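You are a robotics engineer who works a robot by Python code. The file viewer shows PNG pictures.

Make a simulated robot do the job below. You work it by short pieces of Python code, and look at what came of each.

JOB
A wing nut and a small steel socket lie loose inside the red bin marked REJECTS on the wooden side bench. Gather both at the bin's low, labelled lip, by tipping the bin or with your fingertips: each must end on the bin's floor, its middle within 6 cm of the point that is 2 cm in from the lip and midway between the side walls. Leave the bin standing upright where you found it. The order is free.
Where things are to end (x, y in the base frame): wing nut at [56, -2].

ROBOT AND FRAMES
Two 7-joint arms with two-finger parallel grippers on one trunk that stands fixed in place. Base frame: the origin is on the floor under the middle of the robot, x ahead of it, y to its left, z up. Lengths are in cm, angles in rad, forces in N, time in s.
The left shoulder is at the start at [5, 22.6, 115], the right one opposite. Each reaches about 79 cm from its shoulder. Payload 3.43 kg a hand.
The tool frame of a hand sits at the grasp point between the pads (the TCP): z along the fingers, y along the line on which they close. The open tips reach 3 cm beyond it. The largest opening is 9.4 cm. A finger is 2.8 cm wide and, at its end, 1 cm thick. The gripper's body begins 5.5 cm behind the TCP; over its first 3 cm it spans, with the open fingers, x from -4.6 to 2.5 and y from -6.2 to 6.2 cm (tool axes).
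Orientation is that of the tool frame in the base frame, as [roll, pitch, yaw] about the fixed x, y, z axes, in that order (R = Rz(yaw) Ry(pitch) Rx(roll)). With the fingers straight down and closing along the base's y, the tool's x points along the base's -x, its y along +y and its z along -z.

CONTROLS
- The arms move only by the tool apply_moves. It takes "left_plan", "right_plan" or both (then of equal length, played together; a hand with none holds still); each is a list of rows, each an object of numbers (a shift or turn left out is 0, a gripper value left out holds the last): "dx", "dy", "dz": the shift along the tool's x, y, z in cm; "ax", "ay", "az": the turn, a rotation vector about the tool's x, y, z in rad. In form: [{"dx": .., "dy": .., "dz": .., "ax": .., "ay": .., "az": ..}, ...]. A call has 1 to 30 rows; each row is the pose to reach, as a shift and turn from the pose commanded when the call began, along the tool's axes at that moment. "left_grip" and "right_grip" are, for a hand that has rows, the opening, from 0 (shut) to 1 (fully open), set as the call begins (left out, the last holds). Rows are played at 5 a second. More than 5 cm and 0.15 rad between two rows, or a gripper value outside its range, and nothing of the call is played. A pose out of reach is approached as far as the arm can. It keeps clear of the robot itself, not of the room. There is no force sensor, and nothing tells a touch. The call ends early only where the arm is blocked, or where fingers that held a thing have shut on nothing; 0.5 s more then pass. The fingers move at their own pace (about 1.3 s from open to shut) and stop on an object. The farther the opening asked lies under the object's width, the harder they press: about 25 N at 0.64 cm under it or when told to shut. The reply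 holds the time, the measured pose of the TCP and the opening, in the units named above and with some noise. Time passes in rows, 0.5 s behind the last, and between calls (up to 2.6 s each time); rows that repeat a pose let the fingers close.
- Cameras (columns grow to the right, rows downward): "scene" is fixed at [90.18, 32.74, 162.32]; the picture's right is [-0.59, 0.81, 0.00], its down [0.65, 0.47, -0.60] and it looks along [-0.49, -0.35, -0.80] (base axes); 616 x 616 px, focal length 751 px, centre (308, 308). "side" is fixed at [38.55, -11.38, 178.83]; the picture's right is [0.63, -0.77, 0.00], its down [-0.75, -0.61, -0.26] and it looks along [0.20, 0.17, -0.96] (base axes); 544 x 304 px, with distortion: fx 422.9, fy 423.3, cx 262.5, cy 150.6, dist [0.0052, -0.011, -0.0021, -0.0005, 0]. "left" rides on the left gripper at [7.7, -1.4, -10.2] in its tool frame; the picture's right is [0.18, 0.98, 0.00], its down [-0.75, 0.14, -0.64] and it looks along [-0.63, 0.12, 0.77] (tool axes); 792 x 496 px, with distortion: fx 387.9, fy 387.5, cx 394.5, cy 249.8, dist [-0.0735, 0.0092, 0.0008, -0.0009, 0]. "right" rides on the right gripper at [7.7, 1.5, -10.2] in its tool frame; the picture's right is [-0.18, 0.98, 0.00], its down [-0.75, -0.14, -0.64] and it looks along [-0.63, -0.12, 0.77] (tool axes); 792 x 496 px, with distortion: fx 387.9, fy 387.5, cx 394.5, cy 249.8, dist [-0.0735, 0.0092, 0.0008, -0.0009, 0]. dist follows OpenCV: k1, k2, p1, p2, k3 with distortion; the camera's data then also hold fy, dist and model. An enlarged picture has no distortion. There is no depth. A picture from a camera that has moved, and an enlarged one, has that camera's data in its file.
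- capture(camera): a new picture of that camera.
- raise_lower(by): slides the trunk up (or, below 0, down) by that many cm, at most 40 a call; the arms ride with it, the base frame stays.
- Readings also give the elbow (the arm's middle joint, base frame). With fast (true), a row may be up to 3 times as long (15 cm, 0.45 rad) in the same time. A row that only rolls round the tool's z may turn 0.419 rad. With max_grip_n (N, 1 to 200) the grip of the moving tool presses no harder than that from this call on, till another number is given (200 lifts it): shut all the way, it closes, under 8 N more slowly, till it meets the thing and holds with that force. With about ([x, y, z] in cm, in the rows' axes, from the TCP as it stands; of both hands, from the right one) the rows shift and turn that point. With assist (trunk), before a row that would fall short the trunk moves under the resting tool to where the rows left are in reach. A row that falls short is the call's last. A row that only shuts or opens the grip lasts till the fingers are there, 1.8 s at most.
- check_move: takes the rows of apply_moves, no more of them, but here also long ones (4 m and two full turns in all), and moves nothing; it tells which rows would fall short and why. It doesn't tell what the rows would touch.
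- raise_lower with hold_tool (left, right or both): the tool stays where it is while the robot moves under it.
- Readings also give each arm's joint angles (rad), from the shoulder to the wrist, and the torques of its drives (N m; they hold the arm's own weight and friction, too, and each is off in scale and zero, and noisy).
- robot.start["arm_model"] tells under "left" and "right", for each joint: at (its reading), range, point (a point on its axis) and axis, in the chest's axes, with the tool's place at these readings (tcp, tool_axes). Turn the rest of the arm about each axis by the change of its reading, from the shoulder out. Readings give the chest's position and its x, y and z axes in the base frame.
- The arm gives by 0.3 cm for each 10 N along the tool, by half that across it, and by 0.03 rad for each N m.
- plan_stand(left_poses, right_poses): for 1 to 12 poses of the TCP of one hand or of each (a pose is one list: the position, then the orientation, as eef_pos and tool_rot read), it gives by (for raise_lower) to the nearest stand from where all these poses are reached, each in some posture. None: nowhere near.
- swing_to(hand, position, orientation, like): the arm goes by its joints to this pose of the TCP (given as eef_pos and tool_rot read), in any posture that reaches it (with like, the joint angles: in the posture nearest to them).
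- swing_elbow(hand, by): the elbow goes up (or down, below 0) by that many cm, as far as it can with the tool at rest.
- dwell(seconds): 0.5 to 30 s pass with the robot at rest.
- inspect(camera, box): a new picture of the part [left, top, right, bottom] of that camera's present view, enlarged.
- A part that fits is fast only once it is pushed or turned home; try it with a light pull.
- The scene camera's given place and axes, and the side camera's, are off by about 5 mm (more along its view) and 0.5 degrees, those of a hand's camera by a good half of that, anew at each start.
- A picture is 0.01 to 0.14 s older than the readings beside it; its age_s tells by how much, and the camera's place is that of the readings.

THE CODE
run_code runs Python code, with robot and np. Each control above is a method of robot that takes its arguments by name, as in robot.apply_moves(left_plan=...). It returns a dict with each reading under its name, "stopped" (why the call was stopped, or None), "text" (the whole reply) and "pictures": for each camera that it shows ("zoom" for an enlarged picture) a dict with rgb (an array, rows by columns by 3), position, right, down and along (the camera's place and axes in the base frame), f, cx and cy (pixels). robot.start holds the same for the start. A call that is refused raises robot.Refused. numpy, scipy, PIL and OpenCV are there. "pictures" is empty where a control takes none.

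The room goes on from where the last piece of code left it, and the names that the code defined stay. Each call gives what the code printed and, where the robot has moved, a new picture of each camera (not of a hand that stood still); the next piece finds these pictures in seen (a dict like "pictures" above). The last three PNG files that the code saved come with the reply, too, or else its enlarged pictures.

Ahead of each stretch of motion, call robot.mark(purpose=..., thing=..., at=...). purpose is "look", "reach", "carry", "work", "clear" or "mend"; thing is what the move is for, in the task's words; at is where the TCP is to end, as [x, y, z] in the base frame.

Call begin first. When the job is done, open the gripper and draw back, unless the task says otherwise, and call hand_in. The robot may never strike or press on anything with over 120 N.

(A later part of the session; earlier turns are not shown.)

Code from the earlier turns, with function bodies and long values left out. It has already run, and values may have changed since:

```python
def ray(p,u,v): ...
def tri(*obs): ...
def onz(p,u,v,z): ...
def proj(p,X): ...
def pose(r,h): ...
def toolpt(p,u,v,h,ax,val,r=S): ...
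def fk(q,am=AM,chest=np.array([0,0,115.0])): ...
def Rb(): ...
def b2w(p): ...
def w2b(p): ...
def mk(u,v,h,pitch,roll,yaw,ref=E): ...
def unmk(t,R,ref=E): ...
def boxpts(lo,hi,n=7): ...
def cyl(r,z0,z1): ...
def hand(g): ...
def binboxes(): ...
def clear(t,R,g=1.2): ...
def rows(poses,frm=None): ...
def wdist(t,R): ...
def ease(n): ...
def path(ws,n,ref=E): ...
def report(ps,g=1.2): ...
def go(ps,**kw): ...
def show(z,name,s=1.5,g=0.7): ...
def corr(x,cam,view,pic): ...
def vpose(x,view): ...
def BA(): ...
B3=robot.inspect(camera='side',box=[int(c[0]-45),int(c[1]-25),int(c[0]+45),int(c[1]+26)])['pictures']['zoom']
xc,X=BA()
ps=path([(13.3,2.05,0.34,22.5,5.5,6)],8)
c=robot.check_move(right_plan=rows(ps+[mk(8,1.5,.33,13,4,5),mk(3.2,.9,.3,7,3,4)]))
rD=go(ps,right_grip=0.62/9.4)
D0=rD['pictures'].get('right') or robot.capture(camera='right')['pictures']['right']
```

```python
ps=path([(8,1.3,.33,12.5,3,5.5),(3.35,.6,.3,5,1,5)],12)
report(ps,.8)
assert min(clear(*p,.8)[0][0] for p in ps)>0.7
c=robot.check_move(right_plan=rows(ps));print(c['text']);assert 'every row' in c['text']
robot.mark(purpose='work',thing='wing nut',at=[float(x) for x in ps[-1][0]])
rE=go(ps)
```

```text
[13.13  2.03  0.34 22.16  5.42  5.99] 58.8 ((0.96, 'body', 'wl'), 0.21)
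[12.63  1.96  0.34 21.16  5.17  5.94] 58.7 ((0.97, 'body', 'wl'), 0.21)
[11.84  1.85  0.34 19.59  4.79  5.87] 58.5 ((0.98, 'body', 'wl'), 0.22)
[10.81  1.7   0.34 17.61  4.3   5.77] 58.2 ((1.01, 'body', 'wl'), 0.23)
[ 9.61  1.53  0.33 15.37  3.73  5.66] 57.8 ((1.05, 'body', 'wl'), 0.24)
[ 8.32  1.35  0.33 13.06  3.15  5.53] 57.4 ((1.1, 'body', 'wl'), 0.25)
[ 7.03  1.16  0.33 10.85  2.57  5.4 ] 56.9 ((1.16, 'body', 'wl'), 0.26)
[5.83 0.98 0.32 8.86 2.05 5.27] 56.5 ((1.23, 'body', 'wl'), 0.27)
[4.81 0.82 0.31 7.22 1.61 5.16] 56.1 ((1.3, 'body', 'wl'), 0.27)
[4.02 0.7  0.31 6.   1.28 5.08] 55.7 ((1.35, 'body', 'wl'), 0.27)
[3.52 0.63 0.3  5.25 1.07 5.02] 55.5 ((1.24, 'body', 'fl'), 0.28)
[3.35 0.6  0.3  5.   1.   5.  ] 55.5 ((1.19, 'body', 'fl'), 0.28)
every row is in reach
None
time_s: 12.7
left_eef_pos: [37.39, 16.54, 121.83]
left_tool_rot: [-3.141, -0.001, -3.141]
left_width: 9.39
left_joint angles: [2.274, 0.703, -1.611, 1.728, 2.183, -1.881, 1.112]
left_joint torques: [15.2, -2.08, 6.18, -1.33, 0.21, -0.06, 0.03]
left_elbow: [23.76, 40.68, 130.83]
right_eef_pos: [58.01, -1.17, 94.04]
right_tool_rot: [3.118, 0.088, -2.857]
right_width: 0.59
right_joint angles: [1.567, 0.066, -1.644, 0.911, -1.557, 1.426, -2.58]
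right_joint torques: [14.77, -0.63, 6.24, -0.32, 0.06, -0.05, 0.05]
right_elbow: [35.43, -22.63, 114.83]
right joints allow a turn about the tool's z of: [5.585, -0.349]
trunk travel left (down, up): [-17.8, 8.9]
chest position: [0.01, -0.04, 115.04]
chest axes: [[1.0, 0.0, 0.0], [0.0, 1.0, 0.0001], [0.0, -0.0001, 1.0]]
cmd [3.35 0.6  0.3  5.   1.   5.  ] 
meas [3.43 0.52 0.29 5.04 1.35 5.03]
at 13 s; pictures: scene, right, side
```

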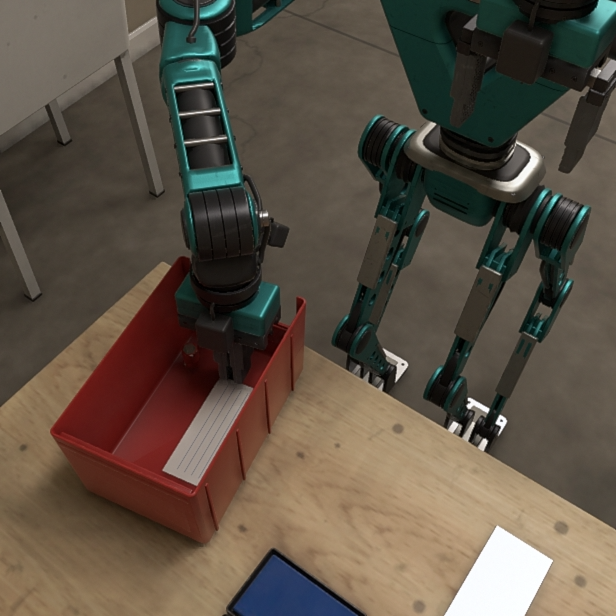

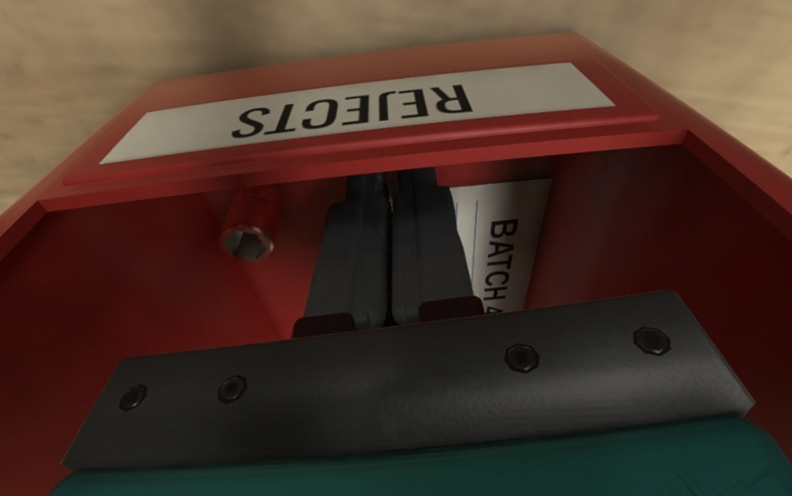

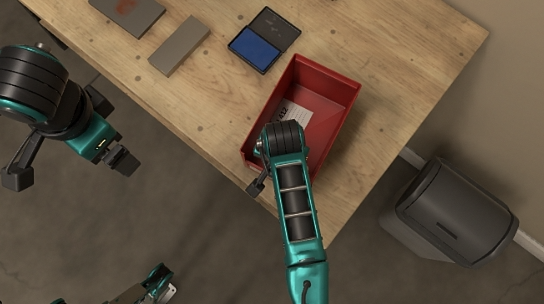

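```python
E0=seen['right']
E1=robot.inspect(camera='right',box=[190,140,450,300])['pictures']['zoom']
E2=robot.inspect(camera='scene',box=[165,300,275,410])['pictures']['zoom']
show(E1,'e1.png',1,.55);show(E2,'e2.png',1,.55)
```

```text
at 13 s; pictures: e1.png, e2.png
```

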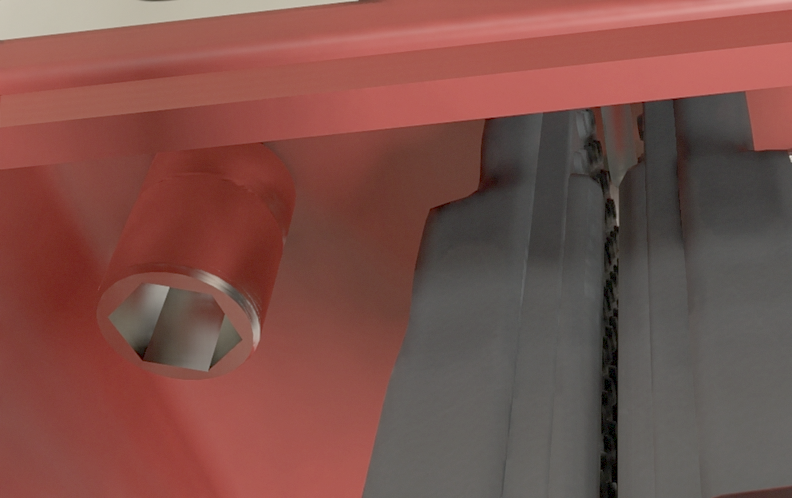

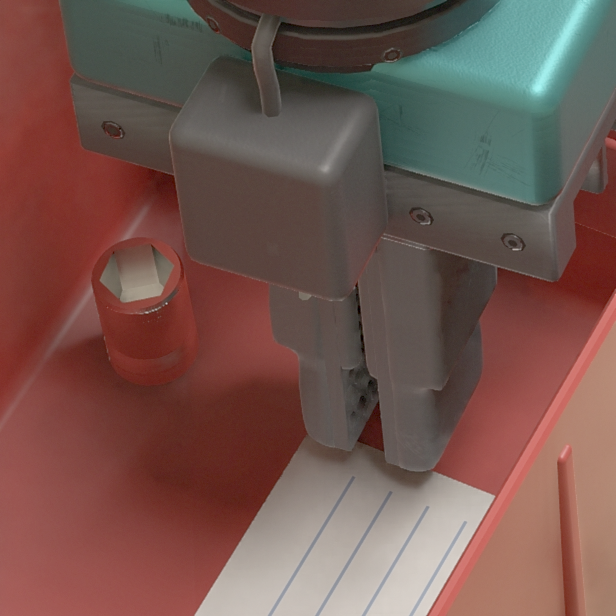

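```python
s3,e=tri((corr(xc,'hand','E',E1),177,326),(corr(xc,'scene','E',E2),137,273),(corr(xc,'side','B',B3),545/2,309/2))
sk=w2b(s3);print(s3,sk,e)
assert np.linalg.norm(sk-[5.1,-4.8,2.5])<.35
CP=np.array([1.4,0,3-1.4])
beh=unmk(*mk(sk[0]+1.55,sk[1]-.03,sk[2],12,-26,0,ref=CP));print(beh)
p1=path([(5.4,.6,.9,6,0,4),(7.1,-1.8,1.5,9.5,-12,2),beh],12)
report(p1,.9)
assert min(clear(*p,.9)[0][0] for p in p1)>0.3
c=robot.check_move(right_plan=rows(p1+[mk(3.2,-3.4,sk[2],8,-20,-12,ref=CP)]));print(c['text']);assert 'every row' in c['text']
robot.mark(purpose='reach',thing='small steel socket',at=[float(x) for x in p1[-1][0]])
rF=go(p1,right_grip=0.94/9.4)
```

```text
[59.59 -6.31 93.01] [ 5.09 -4.8   2.37] [0.05, 0.05, 0.04]
[  6.93  -5.43   1.14  12.   -26.    -0.  ]
[3.52 0.6  0.35 5.03 0.99 4.94] 55.6 ((1.27, 'body', 'fl'), 0.32)
[3.99 0.6  0.48 5.16 0.91 4.76] 56.0 ((1.4, 'body', 'wl'), 0.46)
[4.69 0.6  0.68 5.49 0.6  4.44] 56.6 ((1.37, 'body', 'wl'), 0.67)
[ 5.44  0.6   0.91  6.04 -0.06  3.97] 57.1 ((1.3, 'body', 'wl'), 0.91)
[ 6.25  0.08  1.19  7.16 -3.1   3.29] 57.6 ((1.31, 'body', 'wl'), 1.11)
[ 6.94 -1.06  1.44  8.69 -8.63  2.48] 57.8 ((1.45, 'body', 'wl'), 1.22)
[  7.1   -2.15   1.5    9.84 -13.55   1.76] 57.7 ((1.54, 'body', 'wl'), 1.16)
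[  7.09  -3.15   1.47  10.69 -17.66   1.15] 57.5 ((1.6, 'body', 'wr'), 1.03)
[  7.05  -4.06   1.38  11.32 -21.14   0.65] 57.4 ((1.27, 'body', 'wr'), 0.86)
[  7.    -4.79   1.27  11.72 -23.79   0.29] 57.3 ((0.98, 'tips', 'wr'), 0.69)
[  6.95  -5.27   1.18  11.94 -25.44   0.07] 57.3 ((0.52, 'tips', 'wr'), 0.55)
[  6.93  -5.43   1.14  12.   -26.    -0.  ] 57.2 ((0.36, 'tips', 'wr'), 0.5)
every row is in reach
None
time_s: 15.4
left_eef_pos: [37.39, 16.56, 121.83]
left_tool_rot: [-3.141, -0.001, -3.141]
left_width: 9.39
left_joint angles: [2.274, 0.703, -1.611, 1.728, 2.183, -1.881, 1.112]
left_joint torques: [15.31, -1.71, 6.2, -1.49, 0.2, -0.04, 0.0]
left_elbow: [23.76, 40.68, 130.83]
right_eef_pos: [62.02, -4.85, 94.78]
right_tool_rot: [-2.681, 0.185, -2.846]
right_width: 1.0
right_joint angles: [1.62, -0.108, -1.878, 0.728, -1.792, 1.494, -2.527]
right_joint torques: [15.11, -0.12, 4.37, -1.68, -0.42, 0.04, 0.04]
right_elbow: [35.12, -17.27, 115.7]
right joints allow a turn about the tool's z of: [5.585, -0.349]
trunk travel left (down, up): [-17.8, 8.9]
chest position: [0.01, -0.02, 115.04]
chest axes: [[1.0, 0.0, 0.0], [0.0, 1.0, -0.0001], [0.0, 0.0001, 1.0]]
cmd [  6.93  -5.43   1.14  12.   -26.    -0.  ] 
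meas [  7.01  -5.26   1.24  11.8  -25.91   0.33]
at 15 s; pictures: scene, right, side
```

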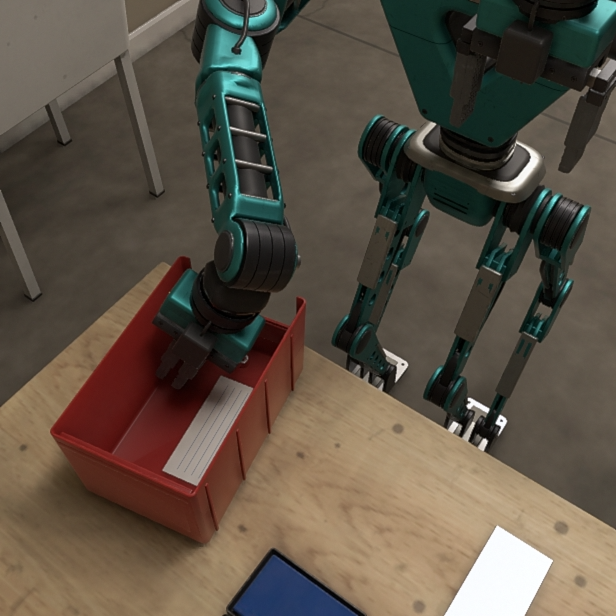

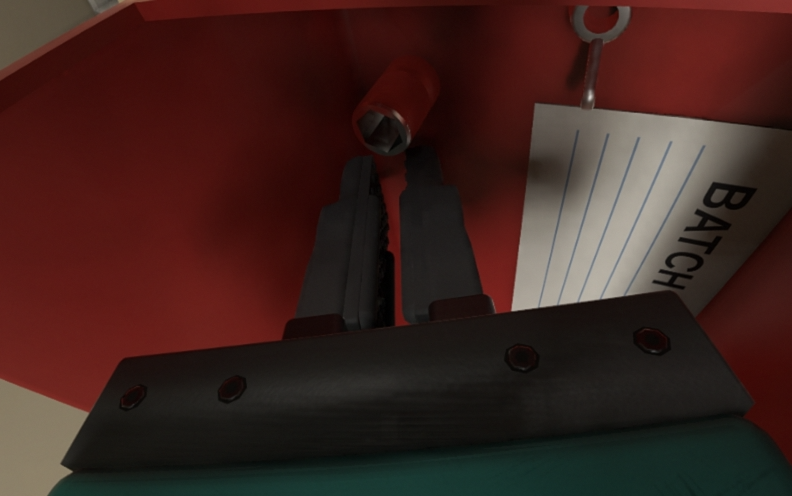

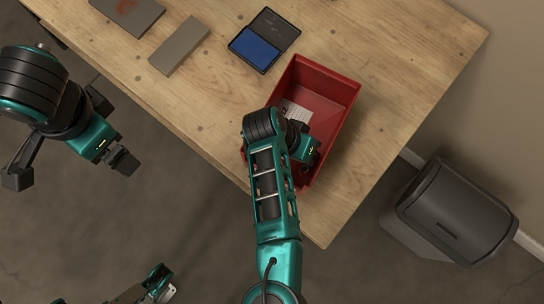

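```python
h=sk[2]-.1
p2=path([(5.8,-4.83,h,11,-25.5,-2),(4.4,-4.3,h,8.5,-23,-7),(3.0,-3.5,h,6,-19,-10)],10,ref=CP)
report(p2,1.0)
assert min(clear(*p,1.0)[0][0] for p in p2)>0.2
c=robot.check_move(right_plan=rows(p2));print(c['text']);assert 'every row' in c['text']
robot.mark(purpose='work',thing='small steel socket',at=[float(x) for x in p2[-1][0]])
rG=go(p2)
```

```text
[  6.83  -5.43   1.12  11.9  -25.97  -0.2 ] 57.2 ((0.32, 'tips', 'wr'), 0.47)
[  6.53  -5.43   1.08  11.59 -25.85  -0.82] 57.1 ((0.32, 'tips', 'wr'), 0.42)
[  6.08  -5.43   1.03  11.04 -25.53  -1.91] 57.1 ((0.32, 'tips', 'wr'), 0.38)
[  5.51  -5.32   1.02  10.19 -24.85  -3.71] 57.1 ((0.42, 'tips', 'wr'), 0.39)
[  4.9   -5.04   1.     9.12 -23.73  -5.93] 57.2 ((0.58, 'tips', 'wr'), 0.4)
[  4.31  -4.75   0.99   8.11 -22.49  -7.58] 57.1 ((0.76, 'tips', 'wr'), 0.42)
[  3.79  -4.46   0.98   7.24 -21.21  -8.75] 57.0 ((0.8, 'body', 'wr'), 0.43)
[  3.4   -4.21   0.96   6.57 -20.06  -9.5 ] 56.8 ((0.79, 'body', 'wr'), 0.45)
[  3.15  -4.03   0.96   6.14 -19.28  -9.89] 56.7 ((0.79, 'body', 'wr'), 0.46)
[  3.07  -3.97   0.95   6.   -19.   -10.  ] 56.7 ((0.79, 'body', 'wr'), 0.47)
every row is in reach
None
time_s: 17.7
left_eef_pos: [37.39, 16.55, 121.83]
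left_tool_rot: [-3.141, -0.001, -3.141]
left_width: 9.39
left_joint angles: [2.274, 0.703, -1.611, 1.728, 2.183, -1.881, 1.112]
left_joint torques: [15.14, -1.88, 6.17, -1.3, 0.21, -0.06, 0.02]
left_elbow: [23.76, 40.68, 130.83]
right_eef_pos: [58.32, -4.75, 94.72]
right_tool_rot: [-2.81, 0.095, -3.08]
right_width: 1.0
right_joint angles: [1.618, -0.054, -1.799, 0.794, -1.677, 1.607, -2.344]
right_joint torques: [15.44, 0.51, 5.07, -0.91, -0.21, 0.1, 0.08]
right_elbow: [35.12, -18.87, 115.93]
right joints allow a turn about the tool's z of: [5.411, -0.524]
trunk travel left (down, up): [-17.8, 8.9]
chest position: [0.01, -0.03, 115.04]
chest axes: [[1.0, 0.0, 0.0], [0.0, 1.0, 0.0], [0.0, 0.0, 1.0]]
cmd [  3.07  -3.97   0.95   6.   -19.   -10.  ] 
meas [  2.91  -3.83   1.12   5.75 -18.91  -9.73]
at 18 s; pictures: scene, right, side
```

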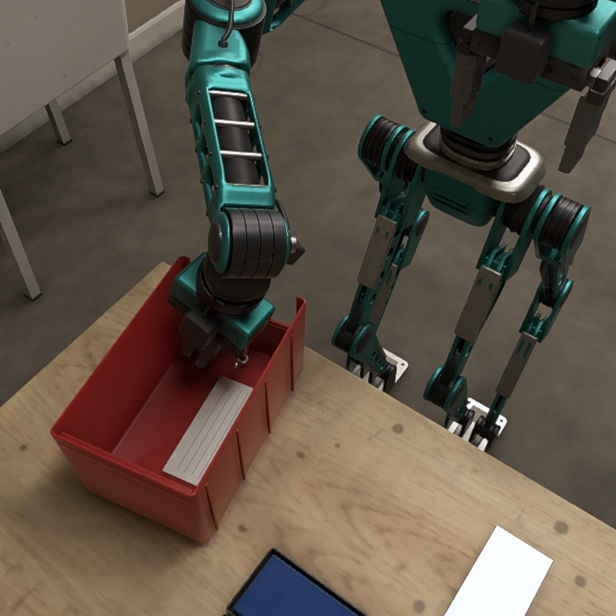

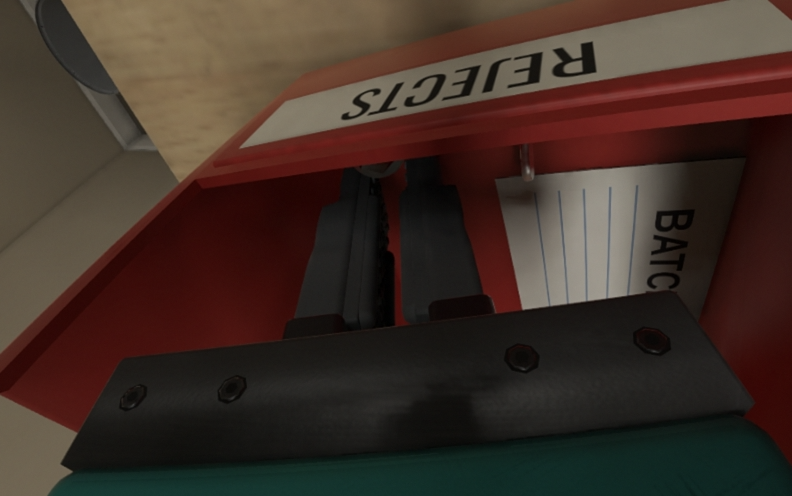

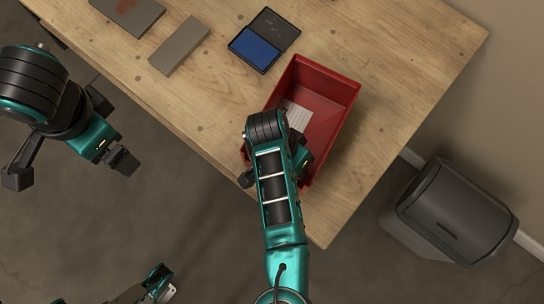

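```python
p3=path([(4.2,-3.2,3.2,6,-17,-10),(4.2,-2.2,9,6,-11,-10),(3.2,-2.6,15,6,-6,-10)],9)
report(p3,1.0)
assert min(clear(*p,1.0)[0][0] for p in p3)>0.6
c=robot.check_move(right_plan=rows(p3));assert 'every row' in c['text'],c['text']
robot.mark(purpose='clear',thing='small steel socket',at=[float(x) for x in p3[-1][0]])
rH=go(p3)
assert rH['stopped'] is None
p4=path([(-3,-7,19,3,-3,-11),(-11,-13.5,20.5,0,0,-11.4)],9)
assert min(clear(*p,9.4)[0][0] for p in p4)>2
robot.mark(purpose='clear',thing='red bin',at=[float(x) for x in p4[-1][0]])
rI=go(p4,right_grip=1.0)
F1=robot.inspect(camera='scene',box=[30,240,330,560])['pictures']['zoom']
F2=robot.inspect(camera='side',box=[230,140,330,196])['pictures']['zoom']
show(F1,'f1.png',1,.8);show(F2,'f2.png',2,.8)
```

```text
[  3.32  -3.83   1.31   6.   -18.7  -10.  ] 56.9 ((0.89, 'body', 'wr'), 0.83)
[  4.    -3.44   2.38   6.   -17.76 -10.  ] 57.5 ((1.24, 'body', 'wr'), 1.93)
[  4.2   -2.96   4.15   6.   -16.06 -10.  ] 57.5 ((2.31, 'body', 'wl'), 3.74)
[  4.2   -2.45   6.51   6.   -13.54 -10.  ] 57.4 ((2.8, 'tips', 'wr'), 6.16)
[  4.2   -2.2    9.06   6.   -10.95 -10.  ] 57.3 ((3.02, 'tips', 'wr'), 8.77)
[  3.99  -2.23  11.4    6.    -8.86 -10.  ] 57.1 ((2.97, 'tips', 'wr'), 11.17)
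[  3.61  -2.36  13.32   6.    -7.28 -10.  ] 56.9 ((3.46, 'tips', 'wr'), 13.13)
[  3.31  -2.52  14.57   6.    -6.32 -10.  ] 56.7 ((4.18, 'tips', 'wr'), 14.4)
[  3.2  -2.6  15.    6.   -6.  -10. ] 56.6 ((4.47, 'tips', 'wr'), 14.84)
None
time_s: 19.8
left_eef_pos: [37.39, 16.55, 121.83]
left_tool_rot: [-3.141, -0.001, -3.141]
left_width: 9.39
left_joint angles: [2.274, 0.703, -1.611, 1.728, 2.183, -1.881, 1.112]
left_joint torques: [15.32, -1.49, 6.07, -1.47, 0.21, -0.03, 0.03]
left_elbow: [23.76, 40.68, 130.83]
right_eef_pos: [58.36, -4.22, 109.04]
right_tool_rot: [-3.035, 0.106, -3.107]
right_width: 1.0
right_joint angles: [1.827, 0.024, -1.606, 0.796, -1.517, 1.723, -2.41]
right_joint torques: [14.76, 0.93, 5.31, -0.86, -0.08, -0.01, 0.05]
right_elbow: [34.37, -21.57, 122.61]
right joints allow a turn about the tool's z of: [5.411, -0.524]
trunk travel left (down, up): [-17.8, 8.9]
chest position: [0.01, -0.03, 115.04]
chest axes: [[1.0, 0.0, 0.0], [0.0, 1.0, 0.0], [0.0, 0.0, 1.0]]
cmd [  3.2  -2.6  15.    6.   -6.  -10. ] 
meas [  3.19  -2.65  15.29   6.11  -6.07 -10.06]
None
time_s: 21.9
left_eef_pos: [37.38, 16.55, 121.84]
left_tool_rot: [-3.141, -0.001, -3.141]
left_width: 9.39
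left_joint angles: [2.274, 0.703, -1.611, 1.726, 2.183, -1.883, 1.11]
left_joint torques: [15.23, -1.89, 6.09, -1.44, 0.21, -0.02, 0.02]
left_elbow: [23.54, 40.69, 130.67]
right_eef_pos: [46.86, -17.99, 114.27]
right_tool_rot: [3.139, 0.001, -3.141]
right_width: 9.38
right_joint angles: [1.974, 0.648, -1.559, 1.525, -1.253, 1.834, -2.22]
right_joint torques: [11.47, -1.34, 7.35, -2.15, 0.08, -0.03, 0.05]
right_elbow: [28.38, -39.51, 124.81]
right joints allow a turn about the tool's z of: [5.585, -0.698]
trunk travel left (down, up): [-17.8, 8.9]
chest position: [-0.0, -0.04, 114.99]
chest axes: [[1.0, 0.0, 0.0001], [0.0, 1.0, 0.0001], [-0.0001, -0.0001, 1.0]]
cmd [-11.  -13.5  20.5  -0.    0.  -11.4] 
meas [-11.06 -13.45  20.63   0.06   0.15 -11.36]
at 22 s; pictures: scene, right, side, f1.png, f2.png
```

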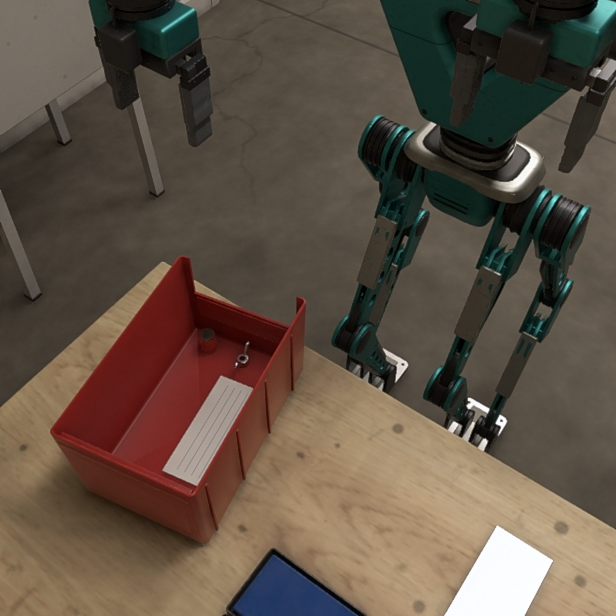

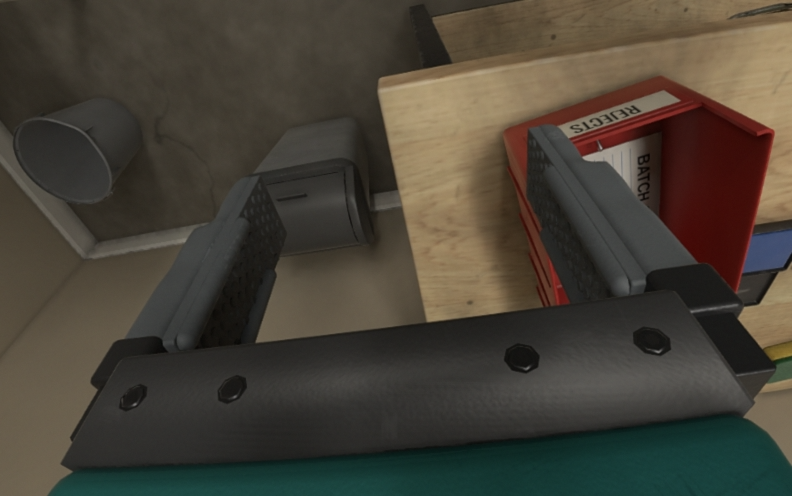

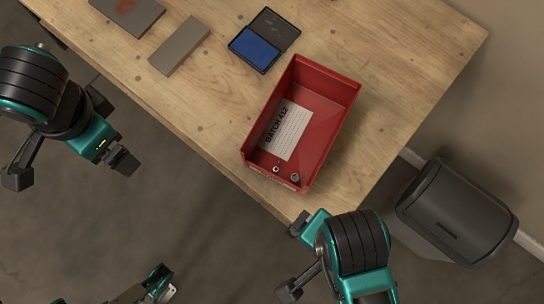

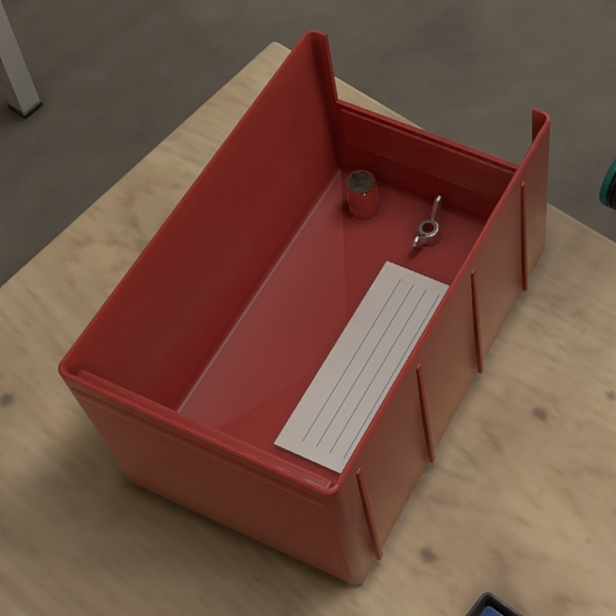

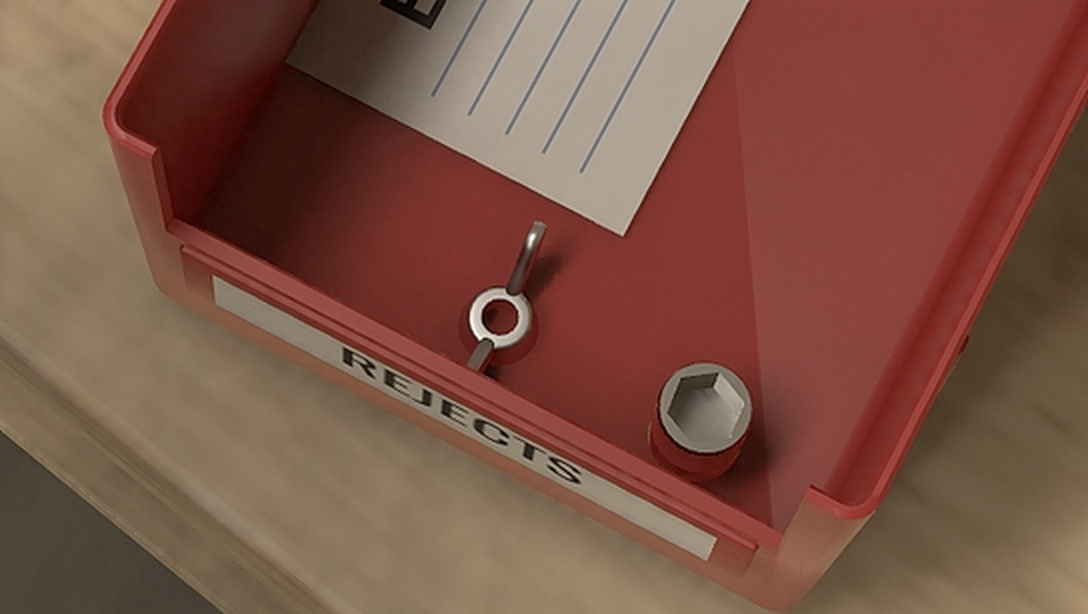

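```python
for n,a,b in (('socket',(360,181),(705,407)),('nut',(428,227),(501,317))):
    p,e=tri((corr(xc,'scene','I',F1),*a),(corr(xc,'side','I',F2),b[0]/2,b[1]/2));q=w2b(p)
    print(n,p,q,e,'to goal',np.hypot(q[0]-2.3,q[1]).round(2),'to (56,-2)',np.linalg.norm(p[:2]-[56,-2]).round(2))
```

```text
socket [56.95 -5.96 93.2 ] [ 2.58 -3.93  2.56] [0.02, 0.02] to goal 3.94 to (56,-2) 4.07
nut [56.23 -1.62 91.25] [2.73 0.46 0.61] [0.0, 0.0] to goal 0.63 to (56,-2) 0.44
at 22 s; pictures: none, as the robot has not moved
```

Request:
hand_in()

```text
Handed in.
```

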